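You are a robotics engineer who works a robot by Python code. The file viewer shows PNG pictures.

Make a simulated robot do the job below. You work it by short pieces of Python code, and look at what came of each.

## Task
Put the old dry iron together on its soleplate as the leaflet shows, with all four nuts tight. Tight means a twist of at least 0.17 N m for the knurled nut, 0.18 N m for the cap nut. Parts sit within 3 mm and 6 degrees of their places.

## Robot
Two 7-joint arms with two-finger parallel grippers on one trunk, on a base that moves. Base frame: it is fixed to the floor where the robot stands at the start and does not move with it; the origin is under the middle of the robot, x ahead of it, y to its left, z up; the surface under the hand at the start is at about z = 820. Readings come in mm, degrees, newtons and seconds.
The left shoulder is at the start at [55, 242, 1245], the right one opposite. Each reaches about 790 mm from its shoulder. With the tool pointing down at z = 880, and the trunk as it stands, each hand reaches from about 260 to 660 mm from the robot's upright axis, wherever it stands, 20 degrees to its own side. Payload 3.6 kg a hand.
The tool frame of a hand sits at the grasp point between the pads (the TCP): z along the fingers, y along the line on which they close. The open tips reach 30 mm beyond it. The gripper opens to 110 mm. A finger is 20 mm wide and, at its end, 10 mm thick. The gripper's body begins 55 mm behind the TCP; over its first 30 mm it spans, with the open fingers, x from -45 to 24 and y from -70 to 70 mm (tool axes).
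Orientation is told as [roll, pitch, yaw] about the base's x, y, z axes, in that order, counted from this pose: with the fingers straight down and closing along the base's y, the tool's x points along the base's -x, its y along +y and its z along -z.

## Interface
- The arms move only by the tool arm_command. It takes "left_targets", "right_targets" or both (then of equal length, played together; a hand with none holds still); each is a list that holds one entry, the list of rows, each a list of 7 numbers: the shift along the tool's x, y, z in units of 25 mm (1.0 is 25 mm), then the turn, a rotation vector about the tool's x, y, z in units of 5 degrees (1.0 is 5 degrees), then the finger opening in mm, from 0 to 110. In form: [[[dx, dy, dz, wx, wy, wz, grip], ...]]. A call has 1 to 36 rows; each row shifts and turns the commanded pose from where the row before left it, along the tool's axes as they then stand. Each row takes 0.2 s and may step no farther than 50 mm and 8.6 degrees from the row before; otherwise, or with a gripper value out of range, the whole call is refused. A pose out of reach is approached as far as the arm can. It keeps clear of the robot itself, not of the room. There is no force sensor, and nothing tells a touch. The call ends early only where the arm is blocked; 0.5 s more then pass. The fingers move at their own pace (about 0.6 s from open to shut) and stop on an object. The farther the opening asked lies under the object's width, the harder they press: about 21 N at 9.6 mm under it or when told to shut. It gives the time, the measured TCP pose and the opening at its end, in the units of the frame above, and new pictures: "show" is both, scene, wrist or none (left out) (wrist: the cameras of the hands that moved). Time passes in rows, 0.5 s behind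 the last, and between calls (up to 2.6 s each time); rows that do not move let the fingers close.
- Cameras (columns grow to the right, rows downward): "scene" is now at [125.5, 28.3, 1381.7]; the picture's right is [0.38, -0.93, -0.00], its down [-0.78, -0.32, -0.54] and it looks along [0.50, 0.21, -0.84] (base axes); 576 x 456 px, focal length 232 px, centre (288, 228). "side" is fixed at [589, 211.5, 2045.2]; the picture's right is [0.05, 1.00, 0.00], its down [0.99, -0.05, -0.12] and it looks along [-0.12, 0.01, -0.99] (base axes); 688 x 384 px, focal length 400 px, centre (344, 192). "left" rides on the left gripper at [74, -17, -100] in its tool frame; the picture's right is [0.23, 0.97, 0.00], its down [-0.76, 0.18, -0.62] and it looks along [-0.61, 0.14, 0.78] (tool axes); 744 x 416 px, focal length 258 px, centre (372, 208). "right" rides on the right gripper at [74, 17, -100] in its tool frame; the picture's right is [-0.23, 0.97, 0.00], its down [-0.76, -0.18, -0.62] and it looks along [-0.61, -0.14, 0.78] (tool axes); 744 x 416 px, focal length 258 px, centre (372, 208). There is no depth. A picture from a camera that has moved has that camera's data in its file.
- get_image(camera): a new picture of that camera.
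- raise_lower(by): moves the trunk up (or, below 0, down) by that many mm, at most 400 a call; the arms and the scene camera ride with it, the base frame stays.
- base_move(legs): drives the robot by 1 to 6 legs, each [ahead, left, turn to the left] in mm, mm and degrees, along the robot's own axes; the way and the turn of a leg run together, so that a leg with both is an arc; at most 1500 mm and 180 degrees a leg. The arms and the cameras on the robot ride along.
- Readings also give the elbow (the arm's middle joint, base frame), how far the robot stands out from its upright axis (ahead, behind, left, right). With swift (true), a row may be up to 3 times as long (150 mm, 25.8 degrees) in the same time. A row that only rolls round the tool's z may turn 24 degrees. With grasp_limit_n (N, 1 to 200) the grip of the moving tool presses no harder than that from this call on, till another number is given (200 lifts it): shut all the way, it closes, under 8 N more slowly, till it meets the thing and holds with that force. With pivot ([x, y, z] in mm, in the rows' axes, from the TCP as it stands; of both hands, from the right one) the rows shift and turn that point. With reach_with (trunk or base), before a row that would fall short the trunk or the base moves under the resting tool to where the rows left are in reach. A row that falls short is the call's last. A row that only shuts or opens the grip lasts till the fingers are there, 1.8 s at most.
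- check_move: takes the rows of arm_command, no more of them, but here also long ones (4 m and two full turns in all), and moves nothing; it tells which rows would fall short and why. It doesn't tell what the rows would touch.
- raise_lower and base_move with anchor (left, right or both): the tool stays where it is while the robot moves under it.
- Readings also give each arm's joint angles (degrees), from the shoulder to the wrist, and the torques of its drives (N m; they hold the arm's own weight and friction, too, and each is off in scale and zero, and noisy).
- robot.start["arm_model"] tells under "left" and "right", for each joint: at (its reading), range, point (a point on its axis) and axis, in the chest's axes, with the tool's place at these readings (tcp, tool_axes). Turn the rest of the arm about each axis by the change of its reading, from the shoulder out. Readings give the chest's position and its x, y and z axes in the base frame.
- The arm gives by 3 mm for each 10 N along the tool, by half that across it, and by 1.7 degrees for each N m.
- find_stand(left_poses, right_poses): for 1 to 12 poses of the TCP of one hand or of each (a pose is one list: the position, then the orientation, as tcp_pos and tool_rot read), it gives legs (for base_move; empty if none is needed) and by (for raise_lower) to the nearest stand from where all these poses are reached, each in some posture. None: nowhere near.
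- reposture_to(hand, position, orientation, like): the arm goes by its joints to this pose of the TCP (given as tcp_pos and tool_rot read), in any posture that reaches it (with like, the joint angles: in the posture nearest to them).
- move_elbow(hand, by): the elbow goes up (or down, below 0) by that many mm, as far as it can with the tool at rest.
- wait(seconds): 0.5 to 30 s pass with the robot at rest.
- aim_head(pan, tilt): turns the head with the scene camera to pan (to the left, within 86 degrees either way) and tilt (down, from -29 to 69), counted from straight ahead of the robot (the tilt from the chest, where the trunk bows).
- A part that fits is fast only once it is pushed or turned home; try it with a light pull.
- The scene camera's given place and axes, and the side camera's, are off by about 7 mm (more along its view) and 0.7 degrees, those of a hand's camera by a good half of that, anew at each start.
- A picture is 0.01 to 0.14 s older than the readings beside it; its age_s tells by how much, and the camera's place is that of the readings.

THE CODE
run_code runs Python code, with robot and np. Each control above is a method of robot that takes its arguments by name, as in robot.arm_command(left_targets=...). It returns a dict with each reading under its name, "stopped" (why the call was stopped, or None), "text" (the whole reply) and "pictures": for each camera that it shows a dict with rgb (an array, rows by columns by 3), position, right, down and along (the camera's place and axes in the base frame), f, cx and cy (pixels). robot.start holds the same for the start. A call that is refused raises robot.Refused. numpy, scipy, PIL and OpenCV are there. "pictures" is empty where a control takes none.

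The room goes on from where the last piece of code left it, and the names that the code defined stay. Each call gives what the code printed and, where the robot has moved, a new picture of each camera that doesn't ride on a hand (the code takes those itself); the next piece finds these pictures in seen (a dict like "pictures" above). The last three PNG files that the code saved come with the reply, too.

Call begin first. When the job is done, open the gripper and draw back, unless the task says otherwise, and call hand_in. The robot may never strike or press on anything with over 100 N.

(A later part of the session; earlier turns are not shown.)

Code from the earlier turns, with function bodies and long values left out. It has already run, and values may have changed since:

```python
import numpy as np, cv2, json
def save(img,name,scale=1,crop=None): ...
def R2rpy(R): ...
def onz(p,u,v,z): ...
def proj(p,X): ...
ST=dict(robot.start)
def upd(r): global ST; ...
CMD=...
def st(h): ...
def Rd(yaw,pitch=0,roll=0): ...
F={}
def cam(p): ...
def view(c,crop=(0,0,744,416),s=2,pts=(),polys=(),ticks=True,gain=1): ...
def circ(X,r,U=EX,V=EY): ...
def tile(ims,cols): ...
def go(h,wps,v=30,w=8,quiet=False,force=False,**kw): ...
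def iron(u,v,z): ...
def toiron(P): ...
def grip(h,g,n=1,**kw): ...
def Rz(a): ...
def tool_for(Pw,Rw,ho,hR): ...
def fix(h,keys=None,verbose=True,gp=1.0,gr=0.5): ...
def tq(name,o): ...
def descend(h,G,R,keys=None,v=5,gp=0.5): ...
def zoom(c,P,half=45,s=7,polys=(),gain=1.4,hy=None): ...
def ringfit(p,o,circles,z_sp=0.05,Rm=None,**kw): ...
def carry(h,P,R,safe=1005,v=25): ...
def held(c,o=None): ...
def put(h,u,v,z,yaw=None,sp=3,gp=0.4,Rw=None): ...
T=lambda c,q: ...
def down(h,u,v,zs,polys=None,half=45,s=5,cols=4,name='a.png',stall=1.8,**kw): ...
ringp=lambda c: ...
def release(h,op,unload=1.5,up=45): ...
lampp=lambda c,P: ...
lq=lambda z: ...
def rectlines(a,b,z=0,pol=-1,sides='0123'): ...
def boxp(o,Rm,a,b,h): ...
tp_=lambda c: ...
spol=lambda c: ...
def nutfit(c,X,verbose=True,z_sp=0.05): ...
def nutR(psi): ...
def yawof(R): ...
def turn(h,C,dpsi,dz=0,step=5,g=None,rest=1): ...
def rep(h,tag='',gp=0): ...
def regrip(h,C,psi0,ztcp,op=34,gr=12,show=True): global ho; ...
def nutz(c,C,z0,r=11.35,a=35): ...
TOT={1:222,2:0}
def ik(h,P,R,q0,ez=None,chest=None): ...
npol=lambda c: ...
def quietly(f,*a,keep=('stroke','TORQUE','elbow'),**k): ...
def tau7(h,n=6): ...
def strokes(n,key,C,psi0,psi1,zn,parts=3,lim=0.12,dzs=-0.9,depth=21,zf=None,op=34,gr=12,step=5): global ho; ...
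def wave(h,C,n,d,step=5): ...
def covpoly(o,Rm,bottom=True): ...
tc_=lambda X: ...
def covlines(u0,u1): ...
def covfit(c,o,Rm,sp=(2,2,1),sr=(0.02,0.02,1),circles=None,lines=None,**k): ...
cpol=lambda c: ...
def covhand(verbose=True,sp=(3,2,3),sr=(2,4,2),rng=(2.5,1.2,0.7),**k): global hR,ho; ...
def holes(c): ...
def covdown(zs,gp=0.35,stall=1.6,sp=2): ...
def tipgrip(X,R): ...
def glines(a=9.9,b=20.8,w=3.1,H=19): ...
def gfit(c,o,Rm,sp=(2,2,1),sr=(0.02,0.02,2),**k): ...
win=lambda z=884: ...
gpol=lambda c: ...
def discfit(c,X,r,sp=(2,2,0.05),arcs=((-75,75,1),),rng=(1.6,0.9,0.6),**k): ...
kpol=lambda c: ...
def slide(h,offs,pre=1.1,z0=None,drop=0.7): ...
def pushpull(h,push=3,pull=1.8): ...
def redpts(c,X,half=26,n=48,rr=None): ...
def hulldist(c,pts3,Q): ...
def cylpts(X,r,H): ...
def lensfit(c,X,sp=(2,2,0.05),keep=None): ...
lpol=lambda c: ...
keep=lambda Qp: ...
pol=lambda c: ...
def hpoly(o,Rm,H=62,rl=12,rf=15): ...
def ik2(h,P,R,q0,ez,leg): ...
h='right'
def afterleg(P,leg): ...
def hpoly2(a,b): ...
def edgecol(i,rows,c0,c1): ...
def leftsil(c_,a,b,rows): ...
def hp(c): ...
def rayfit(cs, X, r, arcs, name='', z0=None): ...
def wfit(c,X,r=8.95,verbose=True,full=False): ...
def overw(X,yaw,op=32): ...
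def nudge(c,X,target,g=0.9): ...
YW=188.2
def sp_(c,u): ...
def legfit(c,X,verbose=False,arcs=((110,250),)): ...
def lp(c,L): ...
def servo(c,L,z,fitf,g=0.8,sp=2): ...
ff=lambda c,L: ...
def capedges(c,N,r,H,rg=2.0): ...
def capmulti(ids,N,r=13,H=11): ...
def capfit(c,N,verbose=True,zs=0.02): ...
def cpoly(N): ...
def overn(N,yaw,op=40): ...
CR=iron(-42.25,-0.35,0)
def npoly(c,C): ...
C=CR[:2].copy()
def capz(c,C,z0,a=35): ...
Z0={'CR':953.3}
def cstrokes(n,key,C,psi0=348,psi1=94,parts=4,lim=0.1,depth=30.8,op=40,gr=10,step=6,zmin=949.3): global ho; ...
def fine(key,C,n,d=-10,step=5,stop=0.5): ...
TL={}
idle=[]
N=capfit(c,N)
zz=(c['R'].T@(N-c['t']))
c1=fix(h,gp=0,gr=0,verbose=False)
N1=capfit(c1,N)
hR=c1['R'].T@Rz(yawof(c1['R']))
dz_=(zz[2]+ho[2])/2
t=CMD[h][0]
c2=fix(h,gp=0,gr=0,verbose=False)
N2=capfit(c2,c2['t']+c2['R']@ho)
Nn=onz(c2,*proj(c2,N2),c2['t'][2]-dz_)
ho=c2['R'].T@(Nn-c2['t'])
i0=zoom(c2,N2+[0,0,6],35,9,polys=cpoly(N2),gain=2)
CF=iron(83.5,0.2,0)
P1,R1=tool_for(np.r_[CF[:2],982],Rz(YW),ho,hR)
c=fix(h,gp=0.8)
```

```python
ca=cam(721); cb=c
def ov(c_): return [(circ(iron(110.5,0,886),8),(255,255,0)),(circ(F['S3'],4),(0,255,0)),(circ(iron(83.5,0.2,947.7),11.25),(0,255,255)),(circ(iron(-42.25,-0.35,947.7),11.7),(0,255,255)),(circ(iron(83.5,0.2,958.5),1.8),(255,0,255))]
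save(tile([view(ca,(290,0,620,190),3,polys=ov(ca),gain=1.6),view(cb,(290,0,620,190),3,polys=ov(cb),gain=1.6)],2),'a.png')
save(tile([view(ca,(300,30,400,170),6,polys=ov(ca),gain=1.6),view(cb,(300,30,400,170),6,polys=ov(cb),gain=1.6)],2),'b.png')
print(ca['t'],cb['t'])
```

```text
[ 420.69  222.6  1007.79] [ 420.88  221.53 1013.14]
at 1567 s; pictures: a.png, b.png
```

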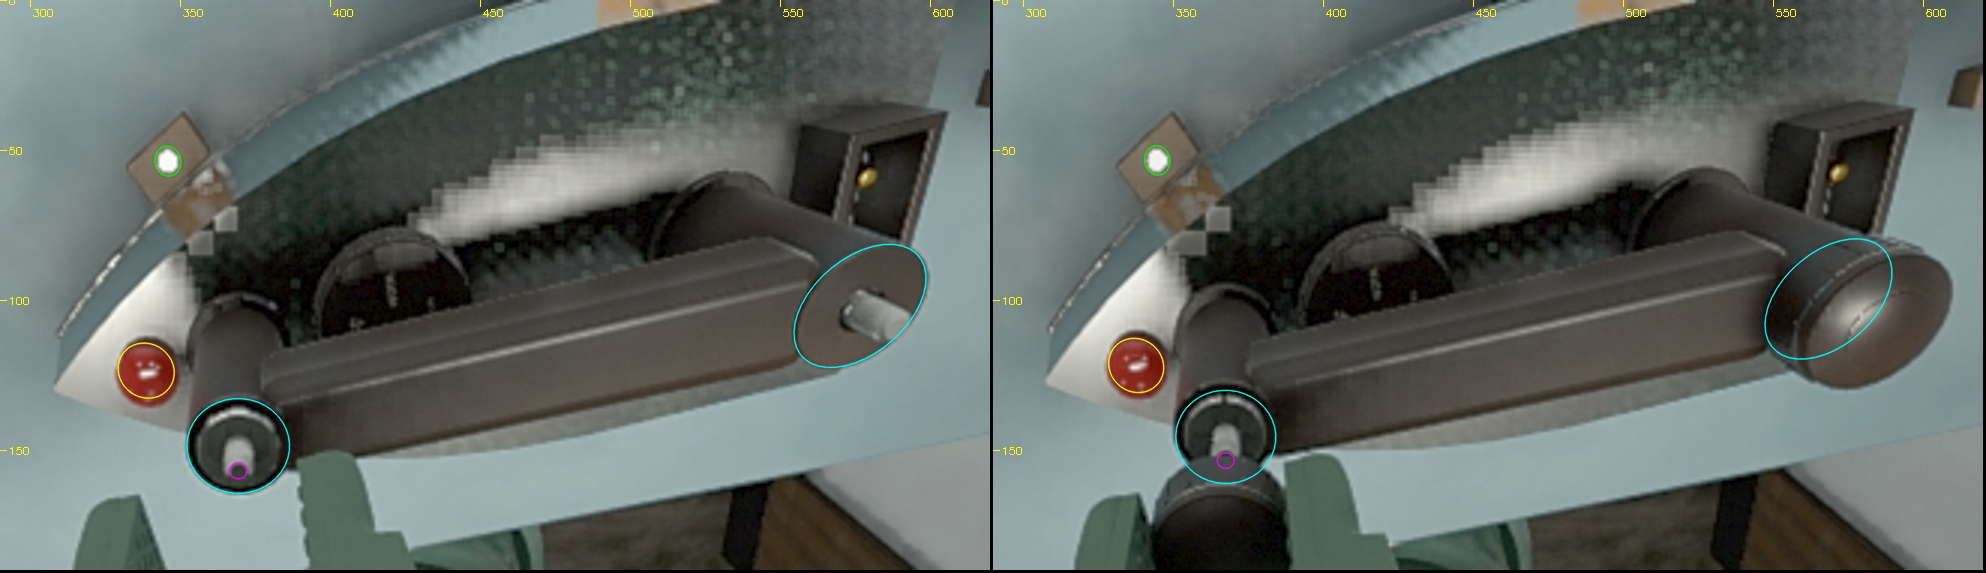

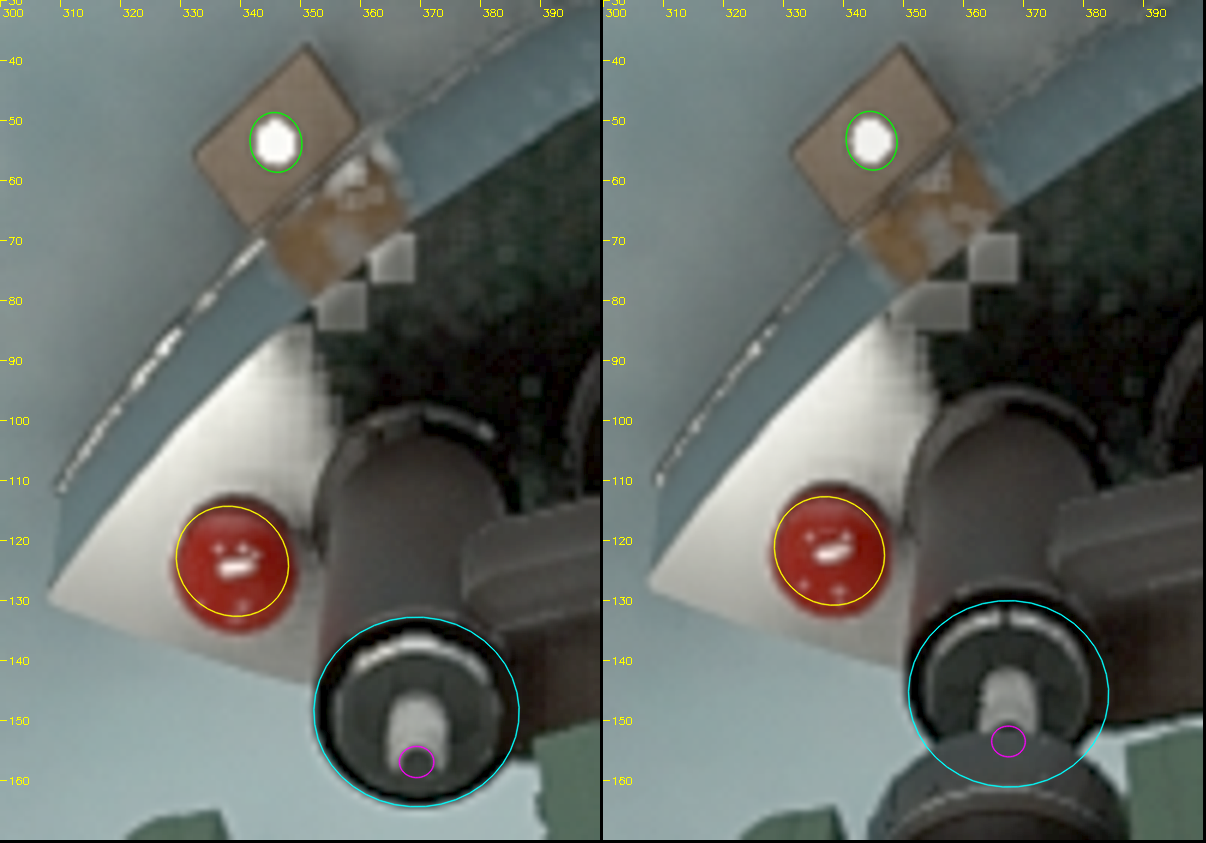

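```python
CF=iron(83.5,-0.45,0)
ims=[]
for z in (974,968,962,960.5,958.5,957,955.5,954,952.5,951,949.5):
    c=put(h,83.5,-0.45,z,yaw=YW,sp=2,gp=0.4); ims.append(zoom(c,np.r_[CF[:2],955],32,6,polys=npoly(c,CF)[:2 if z<970 else 5],gain=2.2))
    if z<960 and held(c)[2]-z>1.7: print('STALL'); break
save(tile(ims[:10],5),'a.png')
```

```text
put 974 794 part at [ 83.84   1.33 973.61] e [-1.86  0.12 -0.39] open 25.1 tau [13.65  7.99 -1.15]
  put 968 795 part at [ 83.73  -0.24 967.66] e [-0.27  0.22 -0.34] open 25.1 tau [13.62  7.95 -1.13]
  put 962 796 part at [ 83.     0.11 962.36] e [-0.54 -0.52  0.36] open 25.1 tau [13.56  7.99 -1.02]
  put 960.5 797 part at [ 82.98  -0.69 960.77] e [ 0.3  -0.43  0.27] open 25.1 tau [13.79  8.16 -1.26]
  put 958.5 798 part at [ 83.44  -0.54 957.47] e [ 0.05 -0.   -1.03] open 25.1 tau [13.68  7.96 -1.28]
  put 957 799 part at [ 83.47  -0.53 957.46] e [0.04 0.02 0.46] open 25.1 tau [14.04  8.   -1.26]
  put 955.5 800 part at [ 83.77  -0.25 954.85] e [-0.21  0.15 -0.65] open 25.1 tau [14.08  7.98 -1.29]
  put 954 801 part at [ 83.36  -0.47 953.46] e [ 0.09 -0.18 -0.54] open 25.2 tau [14.68  8.42 -1.67]
  put 952.5 802 part at [ 83.37  -0.47 953.46] e [ 0.09 -0.18  0.96] open 25.1 tau [13.77  7.77 -1.35]
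  put 951 803 part at [ 83.3   -0.49 953.36] e [ 0.09 -0.28  2.36] open 25.1 tau [11.04  5.27 -1.11]
STALL
at 1574 s; pictures: scene, side, a.png
```

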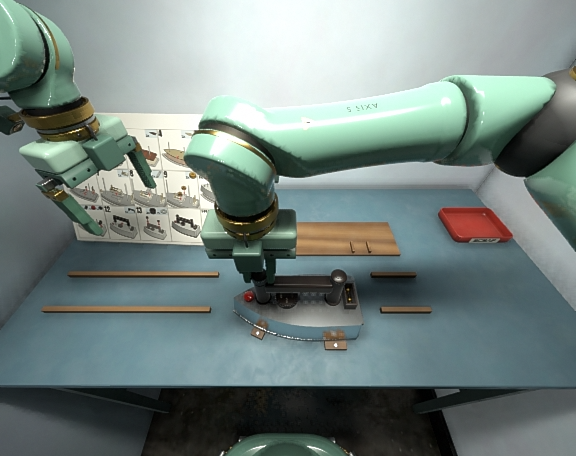

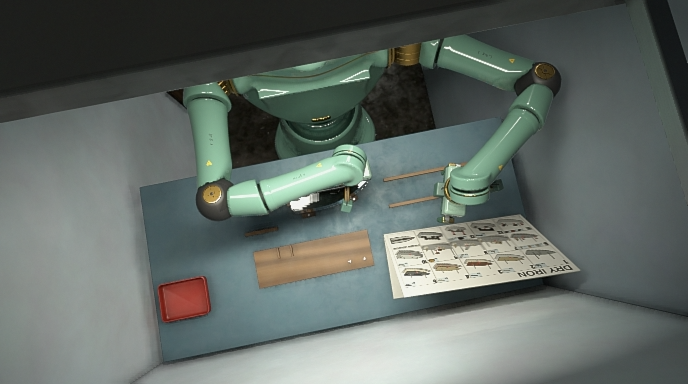

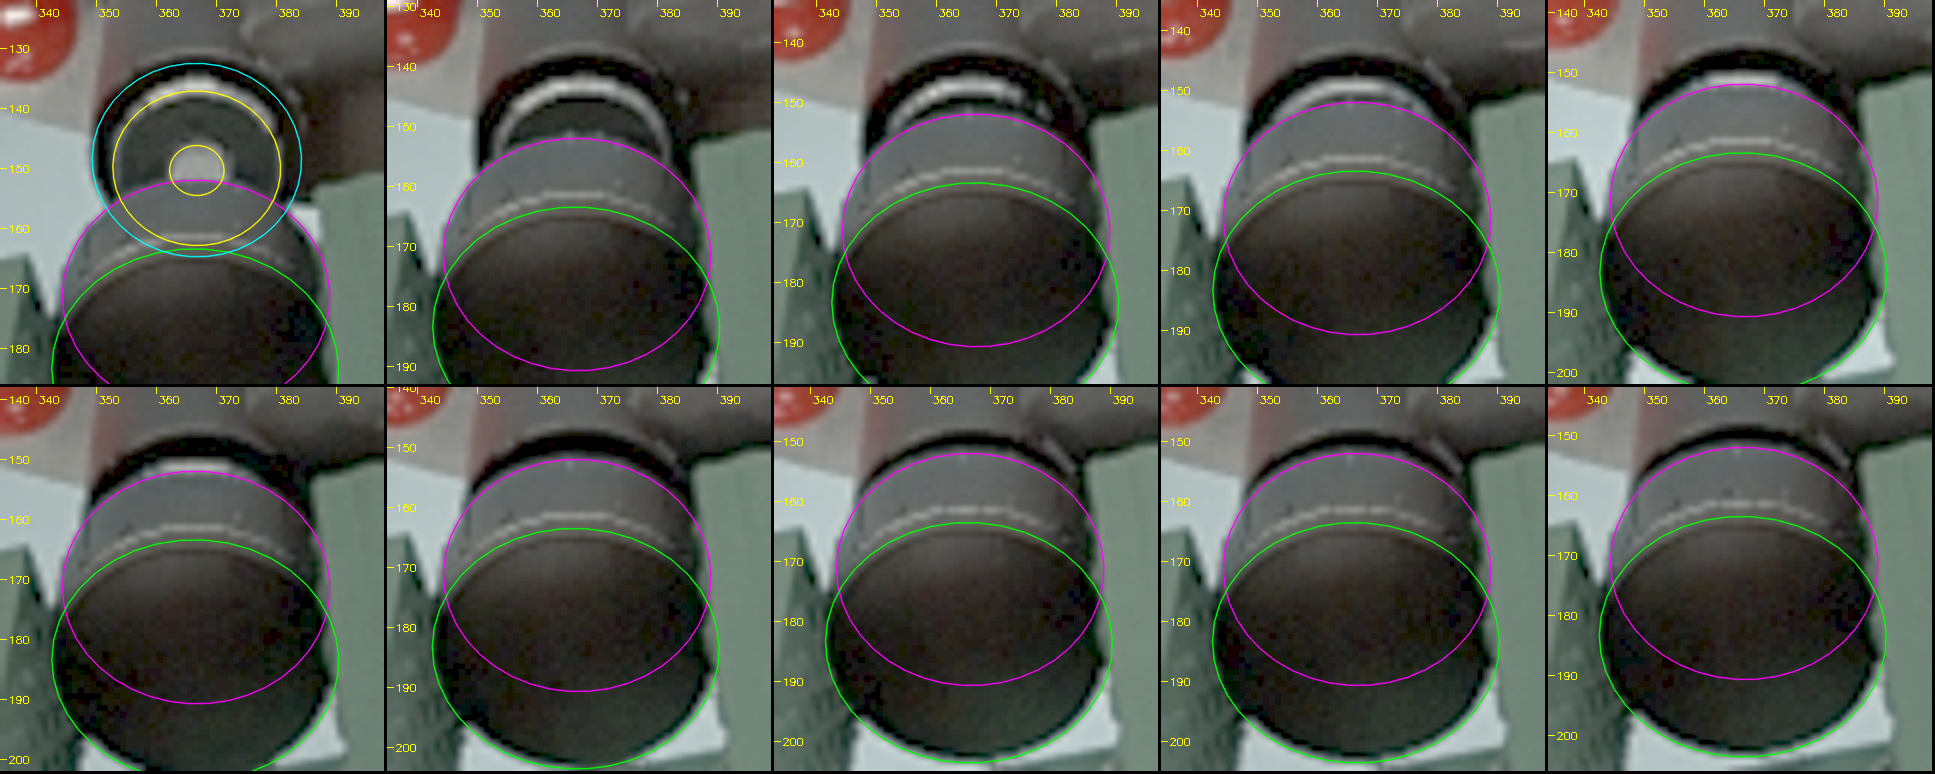

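```python
TOT['CF']=0; Z0['CF']=953.4
C=iron(83.45,-0.47,0)[:2].copy()
go(h,[(CMD[h][0]+[0,0,0.7],None,None)],quiet=True)
for d in (-30,-30,-28):
    turn(h,C,d,dz=-0.1,step=4,rest=0); TOT['CF']-=d; t7=ST[h+'_joint torques'][6]
    c=fix(h,gp=0,gr=0,verbose=False); print(TOT['CF'],held(c),'e',c['t']-CMD[h][0],'tau7',t7,ST[h+'_opening'],round(ST[h+'_joint angles'][6]))
c=pushpull(h,push=1.2,pull=1.8)
```

```text
30 [ 83.05  -0.41 954.18] e [ 0.05 -0.61  2.58] tau7 -0.07 25.1 96
60 [ 83.73  -0.29 953.36] e [-0.24  0.09  1.86] tau7 -0.01 25.1 124
88 [ 83.83  -0.71 953.68] e [0.09 0.38 2.28] tau7 -0.04 25.1 150
  push part at [ 83.82  -0.75 953.68] e [0.12 0.42 1.2 ] [14.38  8.2  -1.35] 25.1
  pull part at [ 83.85  -0.77 953.72] e [ 0.15  0.42 -1.76] [15.24  9.46 -1.34] 25.1
  push part at [ 83.82  -0.79 953.73] e [0.18 0.38 1.25] [13.76  8.29 -1.06] 25.1
  rest part at [ 83.83  -0.69 953.68] e [0.13 0.38 0.3 ] [14.37  7.81 -1.04] 25.1
at 1582 s; pictures: scene, side
```

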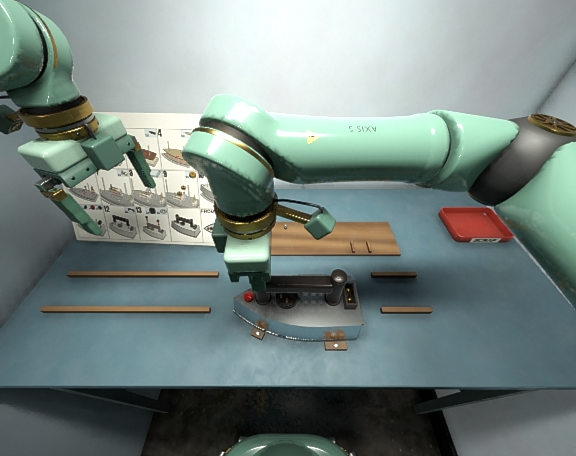

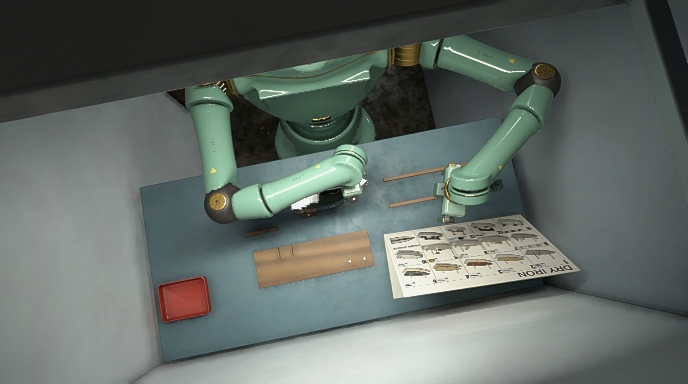

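```python
C=iron(83.65,-0.55,0)[:2].copy()
c=cstrokes(7,'CF',C,psi0=350,psi1=100,parts=6,depth=30.4)
save(tile([zoom(cam(c['id']-1),np.r_[C,955],45,8,gain=2.0),zoom(c,np.r_[C,955],45,8,gain=2.0)],2),'a.png')
```

```text
grip 40 -> 39.9
  regrip pic 814 off [0.79 0.06 0.52] tau7 -0.09
   grip 10 -> 24.7
stroke total 338 pred 953.2 z start 953.66 end 953.46 tau7 [-0.02, 0.0, -0.02, -0.04, -0.07, -0.05] op [24.7, 24.7, 24.7, 24.7, 24.7, 24.7, 24.7] lag [-0.22, -0.05, -0.28, 0.08, -0.05, 0.02] e [-0.1  0.2  0.4] q7 150 pic 815
   grip 40 -> 39.9
  regrip pic 817 off [ 0.15 -0.4   0.23] tau7 -0.02
   grip 10 -> 24.8
stroke total 588 pred 952.5 z start 953.06 end 952.56 tau7 [-0.02, 0.0, -0.02, -0.02, -0.05, 0.0] op [24.8, 24.8, 24.8, 24.8, 24.8, 24.7, 24.7] lag [-0.12, -0.05, -0.08, -0.02, -0.05, 0.12] e [0.1 0.3 0.6] q7 153 pic 818
   grip 40 -> 40.1
  regrip pic 821 off [-0.12 -0.45  0.21] tau7 -0.06
   grip 10 -> 25.1
stroke total 838 pred 951.8 z start 952.52 end 951.27 tau7 [0.01, 0.0, -0.06, -0.09, -0.04, -0.02] op [25.1, 25.1, 25.1, 25.1, 25.1, 25.1, 25.1] lag [-0.21, -0.04, 0.13, -0.01, 0.16, -0.07] e [-0.3  0.1 -0.2] q7 153 pic 822
   grip 40 -> 40.1
  regrip pic 824 off [ 0.21 -0.45  1.07] tau7 -0.03
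   grip 10 -> 25.1
stroke total 1088 pred 951.1 z start 951.87 end 952.52 tau7 [-0.01, -0.01, -0.02, -0.02, -0.06, -0.03] op [25.1, 25.0, 25.0, 25.0, 25.0, 25.1, 25.1] lag [0.11, -0.02, 0.14, 0.21, 0.08, -0.16] e [0.1 0.4 1.3] q7 153 pic 825
   grip 40 -> 40.2
  regrip pic 827 off [ 0.09  0.42 -0.09] tau7 -0.02
   grip 10 -> 24.7
stroke total 1338 pred 950.4 z start 951.13 end 951.78 tau7 [-0.03, -0.02, -0.03, -0.05, -0.03, -0.09] op [24.7, 24.7, 24.7, 24.7, 24.7, 24.6, 24.6] lag [0.07, 0.23, 0.2, 0.17, 0.33, -0.0] e [0.7 0.8 1.1] q7 154 pic 828
   grip 40 -> 39.7
  regrip pic 830 off [-0.42 -0.13  1.74] tau7 -0.02
   grip 10 -> 25.1
stroke total 1421 pred 949.7 z start 950.13 end 949.73 tau7 [0.03, 0.13] op [25.1, 25.1, 25.1] lag [0.13, 0.2] e [ 0.2 -0.   0.3] q7 -8 pic 831
TORQUE
at 1697 s; pictures: scene, side, a.png
```

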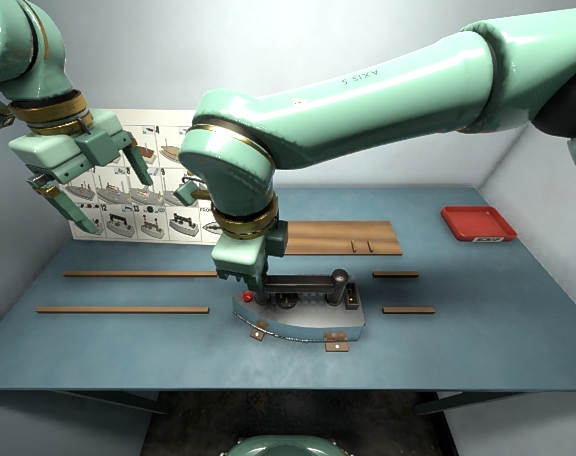

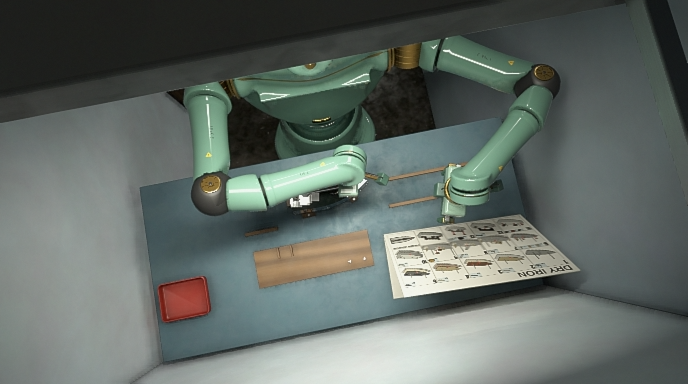

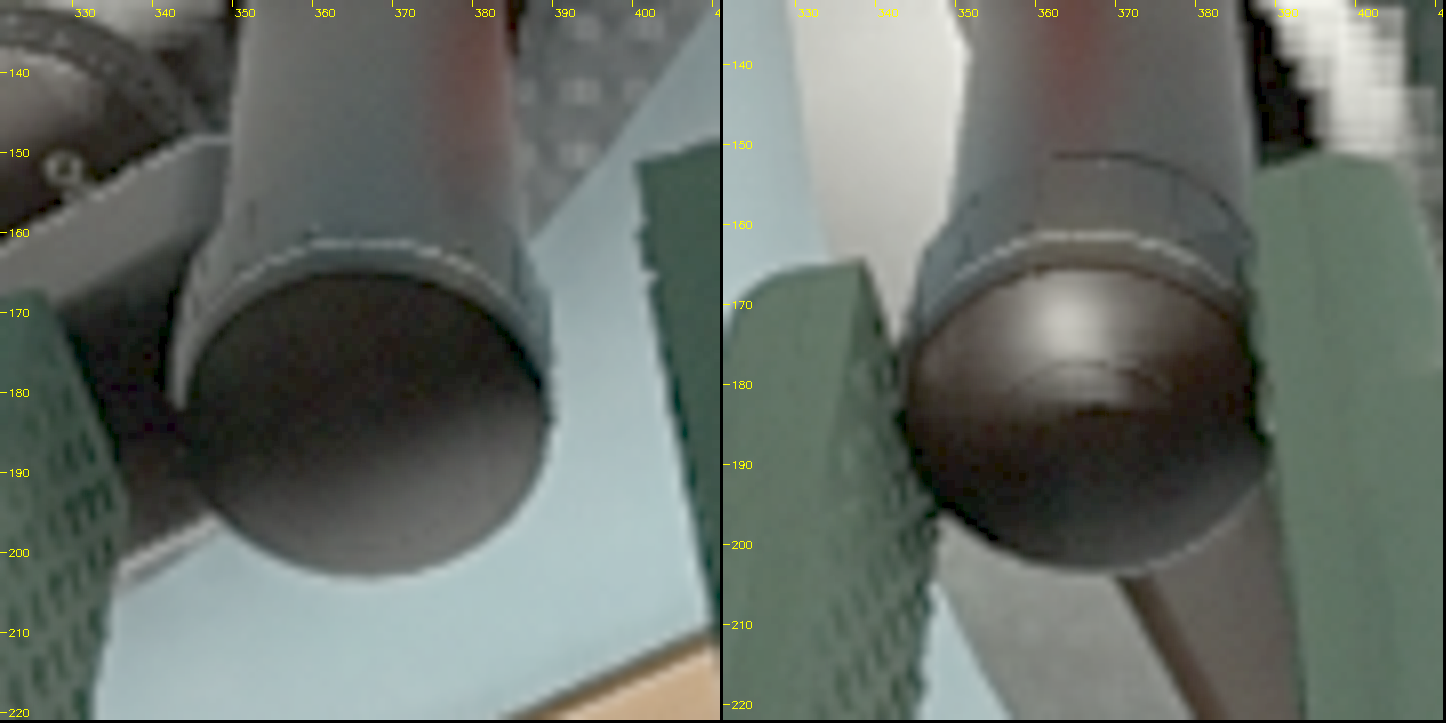

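```python
grip(h,0,1)
TL['CF']=fine('CF',C,22,d=-7,step=3.5)
c=fix(h,gp=0,gr=0); st(h); print(capz(c,C,949.5))
```

```text
grip 0 -> 25.1
(1428, 0.0, 24.7, 0.1)
(1435, 0.13, 24.7, 0.2)
(1442, 0.17, 24.7, 0.5)
(1449, 0.18, 24.7, 0.3)
(1456, 0.19, 24.7, 0.5)
(1463, 0.18, 24.7, 0.6)
(1470, 0.21, 25.0, 0.8)
(1477, 0.24, 24.8, 0.7)
(1484, 0.24, 24.8, 0.8)
(1491, 0.17, 25.1, 0.5)
(1498, 0.11, 25.2, 0.6)
(1505, 0.12, 25.1, 0.2)
(1512, 0.07, 24.6, 0.5)
(1519, 0.19, 24.5, 0.5)
(1526, 0.18, 25.1, 0.5)
(1533, 0.13, 25.2, 0.5)
(1540, 0.09, 25.0, 0.4)
(1547, 0.14, 24.7, 0.3)
(1554, 0.19, 24.7, 0.6)
(1561, 0.17, 25.1, 0.6)
(1568, 0.12, 25.1, 0.4)
(1575, 0.07, 24.7, 0.2)
  pic 832 feats [] 0 corr [0. 0. 0. 0. 0. 0.] med None | tool [421.23 221.09 981.94] [ -0.15   0.13 112.94] vs cmd [-0.4   0.04  1.07]
right t1713.7 pos [420.8 221.  981.9] rot [ -0.2   0.1 112.9] open 24.7 | err [-0.84 -0.05  1.03] [-0.   -0.25  0.2 ] | q [ 113    6  -90  108 -114  107  143] 
950.35
at 1714 s; pictures: scene, side
```

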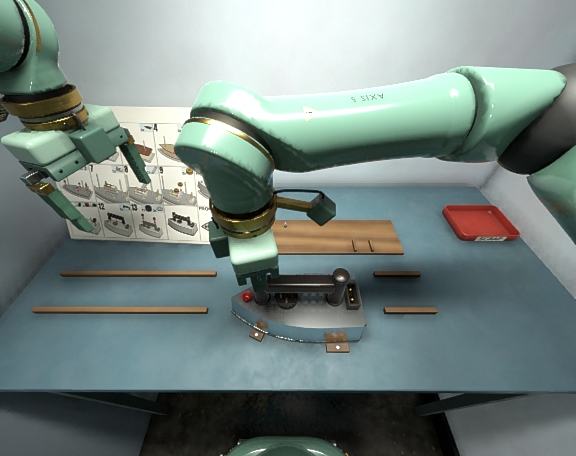

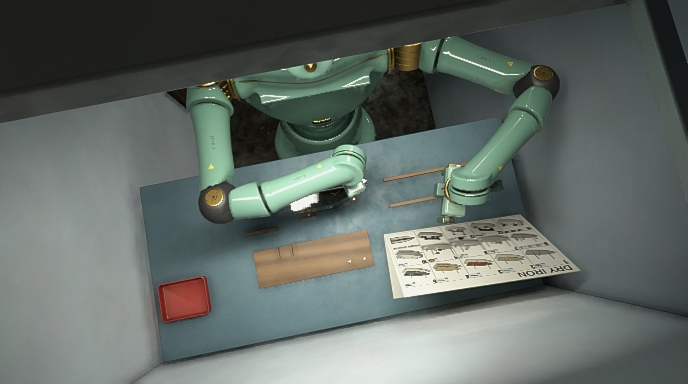

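```python
print(ST['chest position'],ST['stands out'])
c=regrip(h,C,260,949.3+29.5,op=40,gr=0)
idle=[]
for i in range(3): idle.append(upd(robot.wait(seconds=0.5))[h+'_joint torques'][6])
print('idle',idle,capz(c,C,949.5))
TL['CF2']=fine('CF',C,16,d=-7,step=3.5)
c=fix(h,gp=0,gr=0); st(h); print(capz(c,C,949.5))
grip(h,40,2)
t=CMD[h][0]; go(h,[(t+[0,0,12],None,40,4),(t+[0,0,35],Rd(188),40,10),(None,None,40)],quiet=True); c=fix(h,gp=0.5)
save(view(c,s=2,gain=1.6,polys=cpoly(np.r_[C,949.3])+cpoly(np.r_[CR[:2],949.3])),'a.png')
```

```text
[130.3, 139.3, 1122.9] [544.0, 318.0, 551.0, 309.0]
   grip 40 -> 40.0
  regrip pic 835 off [-0.08  0.19 -0.06] tau7 -0.05
   grip 0 -> 24.9
idle [-0.1, -0.02, -0.13] 949.6
(1582, 0.16, 25.0, 0.72)
(1589, 0.23, 24.9, 0.82)
(1596, 0.19, 25.1, 0.32)
(1603, 0.1, 25.1, 0.42)
(1610, 0.1, 24.8, 0.32)
(1617, 0.2, 24.8, 0.42)
(1624, 0.16, 25.3, 0.62)
(1631, 0.15, 25.4, 0.22)
(1638, 0.05, 25.3, 0.22)
(1645, 0.09, 24.8, 0.42)
(1652, 0.23, 24.8, 0.62)
(1659, 0.19, 25.3, 0.62)
(1666, 0.14, 25.3, 0.42)
(1673, 0.06, 25.1, 0.12)
(1680, 0.24, 24.7, 0.62)
(1687, 0.22, 24.9, 0.32)
  pic 836 feats ['S3'] 0 corr [ 0.3  -0.32 -0.1  -0.   -0.   -0.  ] med 0.01 | tool [421.83 220.76 979.15] [  0.     0.09 148.26] vs cmd [ 0.33 -0.46  0.37]
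right t1734.2 pos [421.3 220.6 979.5] rot [  0.    0.1 148.3] open 24.9 | err [-0.2  -0.62  0.72] [-0.03 -0.08  0.32] | q [ 116    6  -93  108 -109  102  109] 
949.5
   grip 40 -> 39.9
  pic 837 feats ['S3'] 0 corr [-0.   -1.05 -0.05 -0.01  0.   -0.  ] med 0.02 | tool [ 422.36  221.95 1013.59] [   0.2    -0.09 -172.12] vs cmd [ 0.87  0.73 -0.2 ]
at 1737 s; pictures: scene, side, a.png
```

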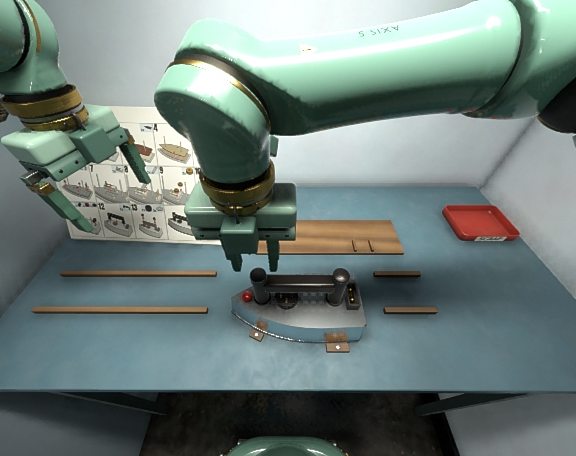

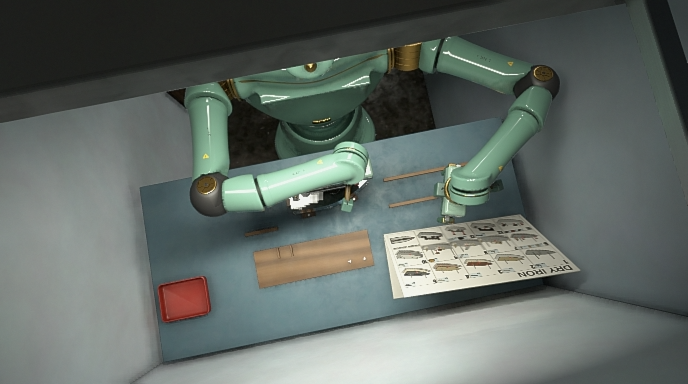

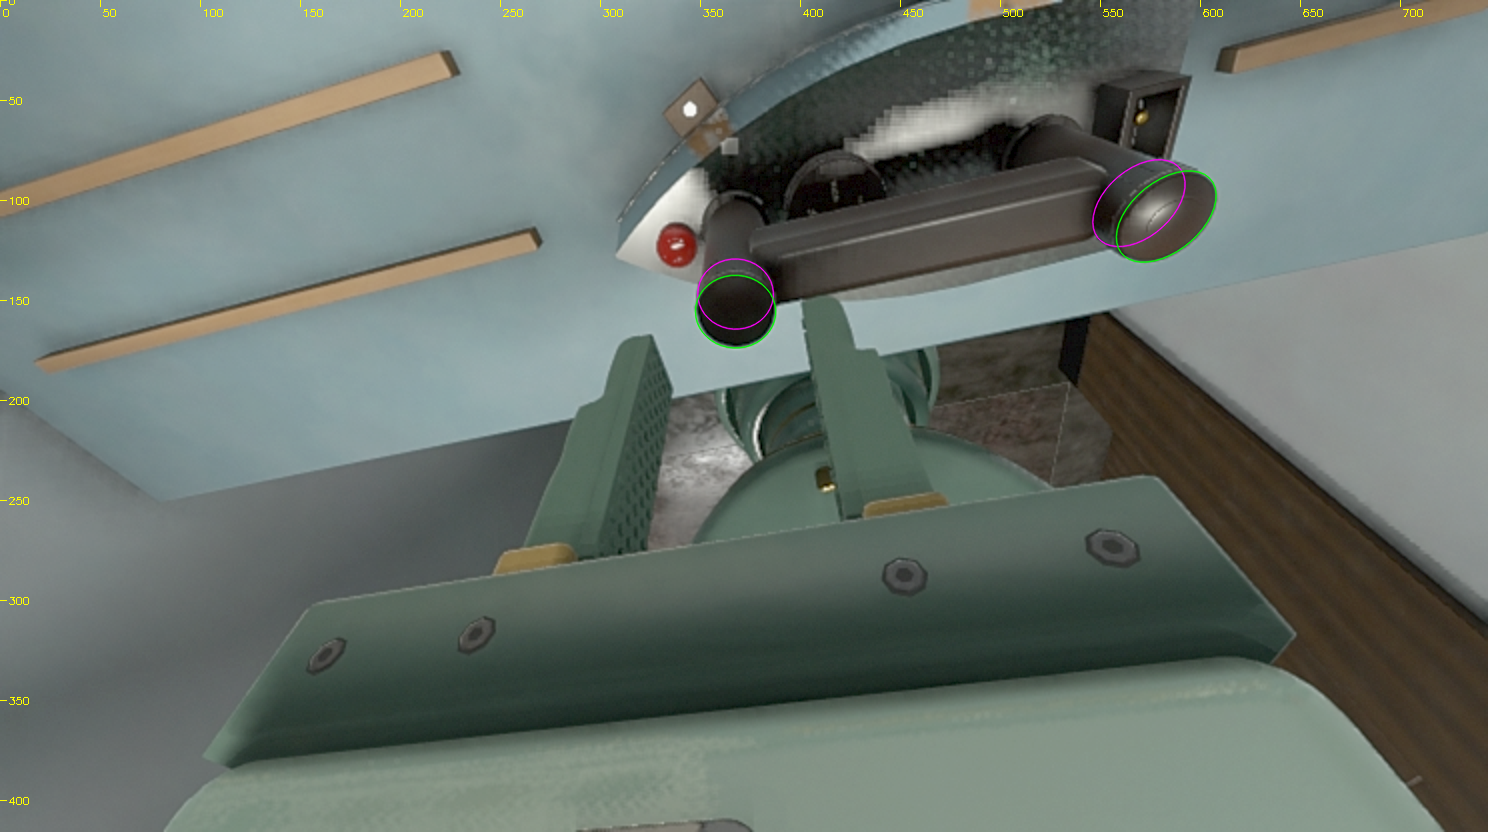

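```python
C=CR[:2].copy()
go(h,[(np.r_[C,1014],Rd(200),40,15),(np.r_[C,995],Rd(200),40,6),(None,None,40)],quiet=True); c=fix(h,gp=0.8)
Nn=capfit(c,np.r_[C,949.3]); print(toiron(Nn)); C=0.5*(C+Nn[:2])
c=regrip(h,C,200.5,949.3+29.5,op=40,gr=0)
idle=[upd(robot.wait(seconds=0.5))[h+'_joint torques'][6] for i in range(3)]; print('idle',idle,capz(c,C,949.5))
TL['CR3']=fine('CR',C,11,d=-7,step=3.5)
grip(h,44,2)
t=CMD[h][0]; go(h,[(t+[0,0,12],None,44,4),(t+[0,0,50],Rd(140),44,10),(None,None,44)],quiet=True); c=fix(h,gp=0.5)
save(view(c,s=2,gain=1.4),'a.png')
```

```text
pic 838 feats ['S3', 'S4'] 0 corr [-0.85 -0.47 -0.45 -0.01  0.01  0.04] med 0.09 | tool [439.5   96.43 993.86] [  -0.2     0.1  -160.06] vs cmd [ 0.26 -0.16 -1.14]
   edgefit o [439.37  96.75 949.3 ] rpy [   0.    0. -175.] dr [ 0. -0.] n 37 / 40 med 0.20400000000000001
[-42.11  -0.5  949.3 ]
   grip 40 -> 39.9
  regrip pic 840 off [ 0.28 -0.22  0.33] tau7 -0.08
   grip 0 -> 25.0
idle [0.01, -0.06, 0.0] 949.7
(1786, 0.09, 24.7, 0.4)
(1793, 0.14, 24.7, 0.6)
(1800, 0.22, 24.8, 0.3)
(1807, 0.2, 25.3, 0.9)
(1814, 0.15, 25.2, 0.3)
(1821, 0.07, 25.1, 0.4)
(1828, 0.23, 25.0, 0.4)
(1835, 0.2, 24.9, 0.8)
(1842, 0.16, 25.0, 0.5)
(1849, 0.08, 24.9, 0.5)
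(1856, 0.09, 24.8, 0.1)
   grip 44 -> 43.9
  pic 841 feats ['S1', 'S4'] 0 corr [ 0.33 -0.03 -0.34  0.   -0.    0.01] med 0.1 | tool [ 438.84   97.24 1028.86] [  0.2    0.11 140.04] vs cmd [-0.37  0.77 -0.14]
at 1756 s; pictures: scene, side, a.png
```

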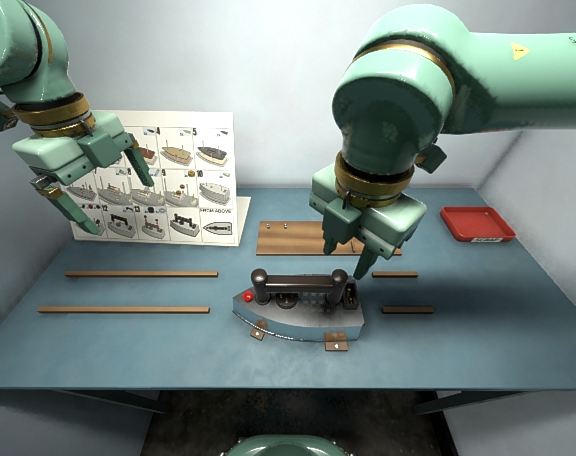

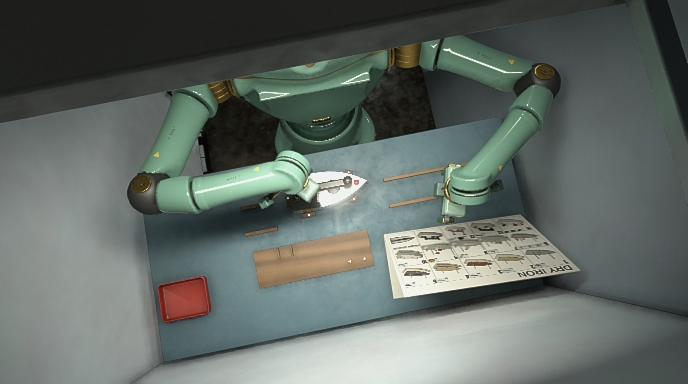

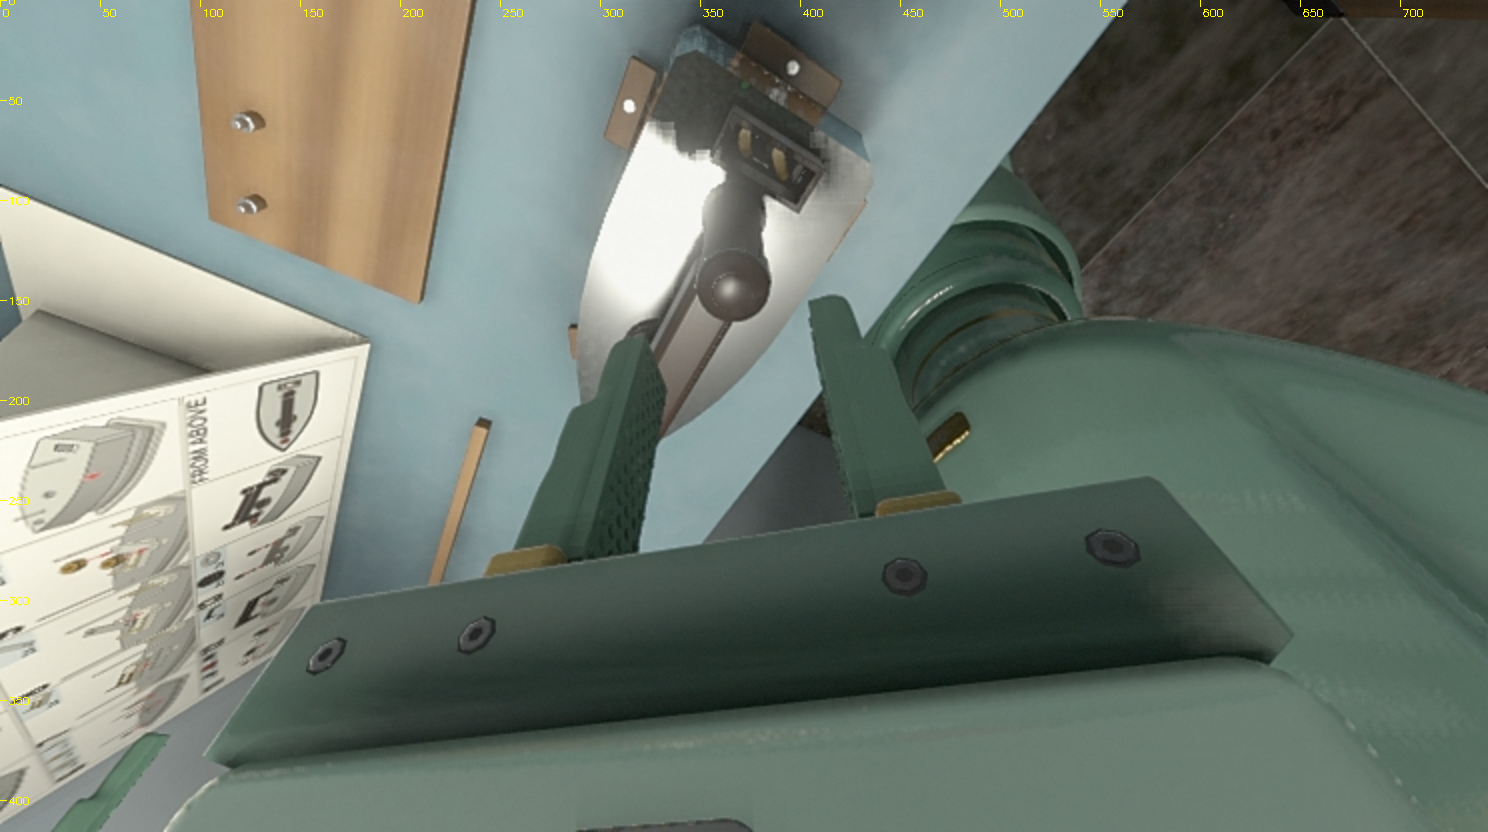

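```python
go(h,[([480,97,1035],None,44,15),([600,120,1020],Rd(160),44,20),([620,130,900],Rd(150),44,15),(None,None,44)],quiet=True); ca=fix(h,gp=0.5)
go(h,[([600,200,900],Rd(135),44,15),(None,None,44)],quiet=True); cb=fix(h,gp=0.5)
save(tile([view(ca,(400,60,744,416),2.7,gain=1.5),view(cb,(400,60,744,416),2.7,gain=1.5)],2),'a.png')
p=robot.get_image(camera='scene')['pictures']['scene']
from PIL import Image
im=Image.fromarray(p['rgb']); im.crop((60,105,380,360)).resize((1600,1275),Image.LANCZOS).save('b.png')
```

```text
pic 842 feats ['S1', 'S4'] 0 corr [ 0.19 -0.43  0.43 -0.01  0.01 -0.  ] med 0.12 | tool [621.11 129.11 902.73] [ -0.27   0.07 150.08] vs cmd [ 1.11 -0.89  2.73]
  pic 843 feats ['S4'] 0 corr [ 0.22  0.16 -0.21  0.   -0.    0.  ] med 0.01 | tool [600.43 201.1  898.9 ] [  0.3    0.07 135.04] vs cmd [ 0.43  1.1  -1.1 ]
at 1761 s; pictures: scene, side, a.png, b.png
```

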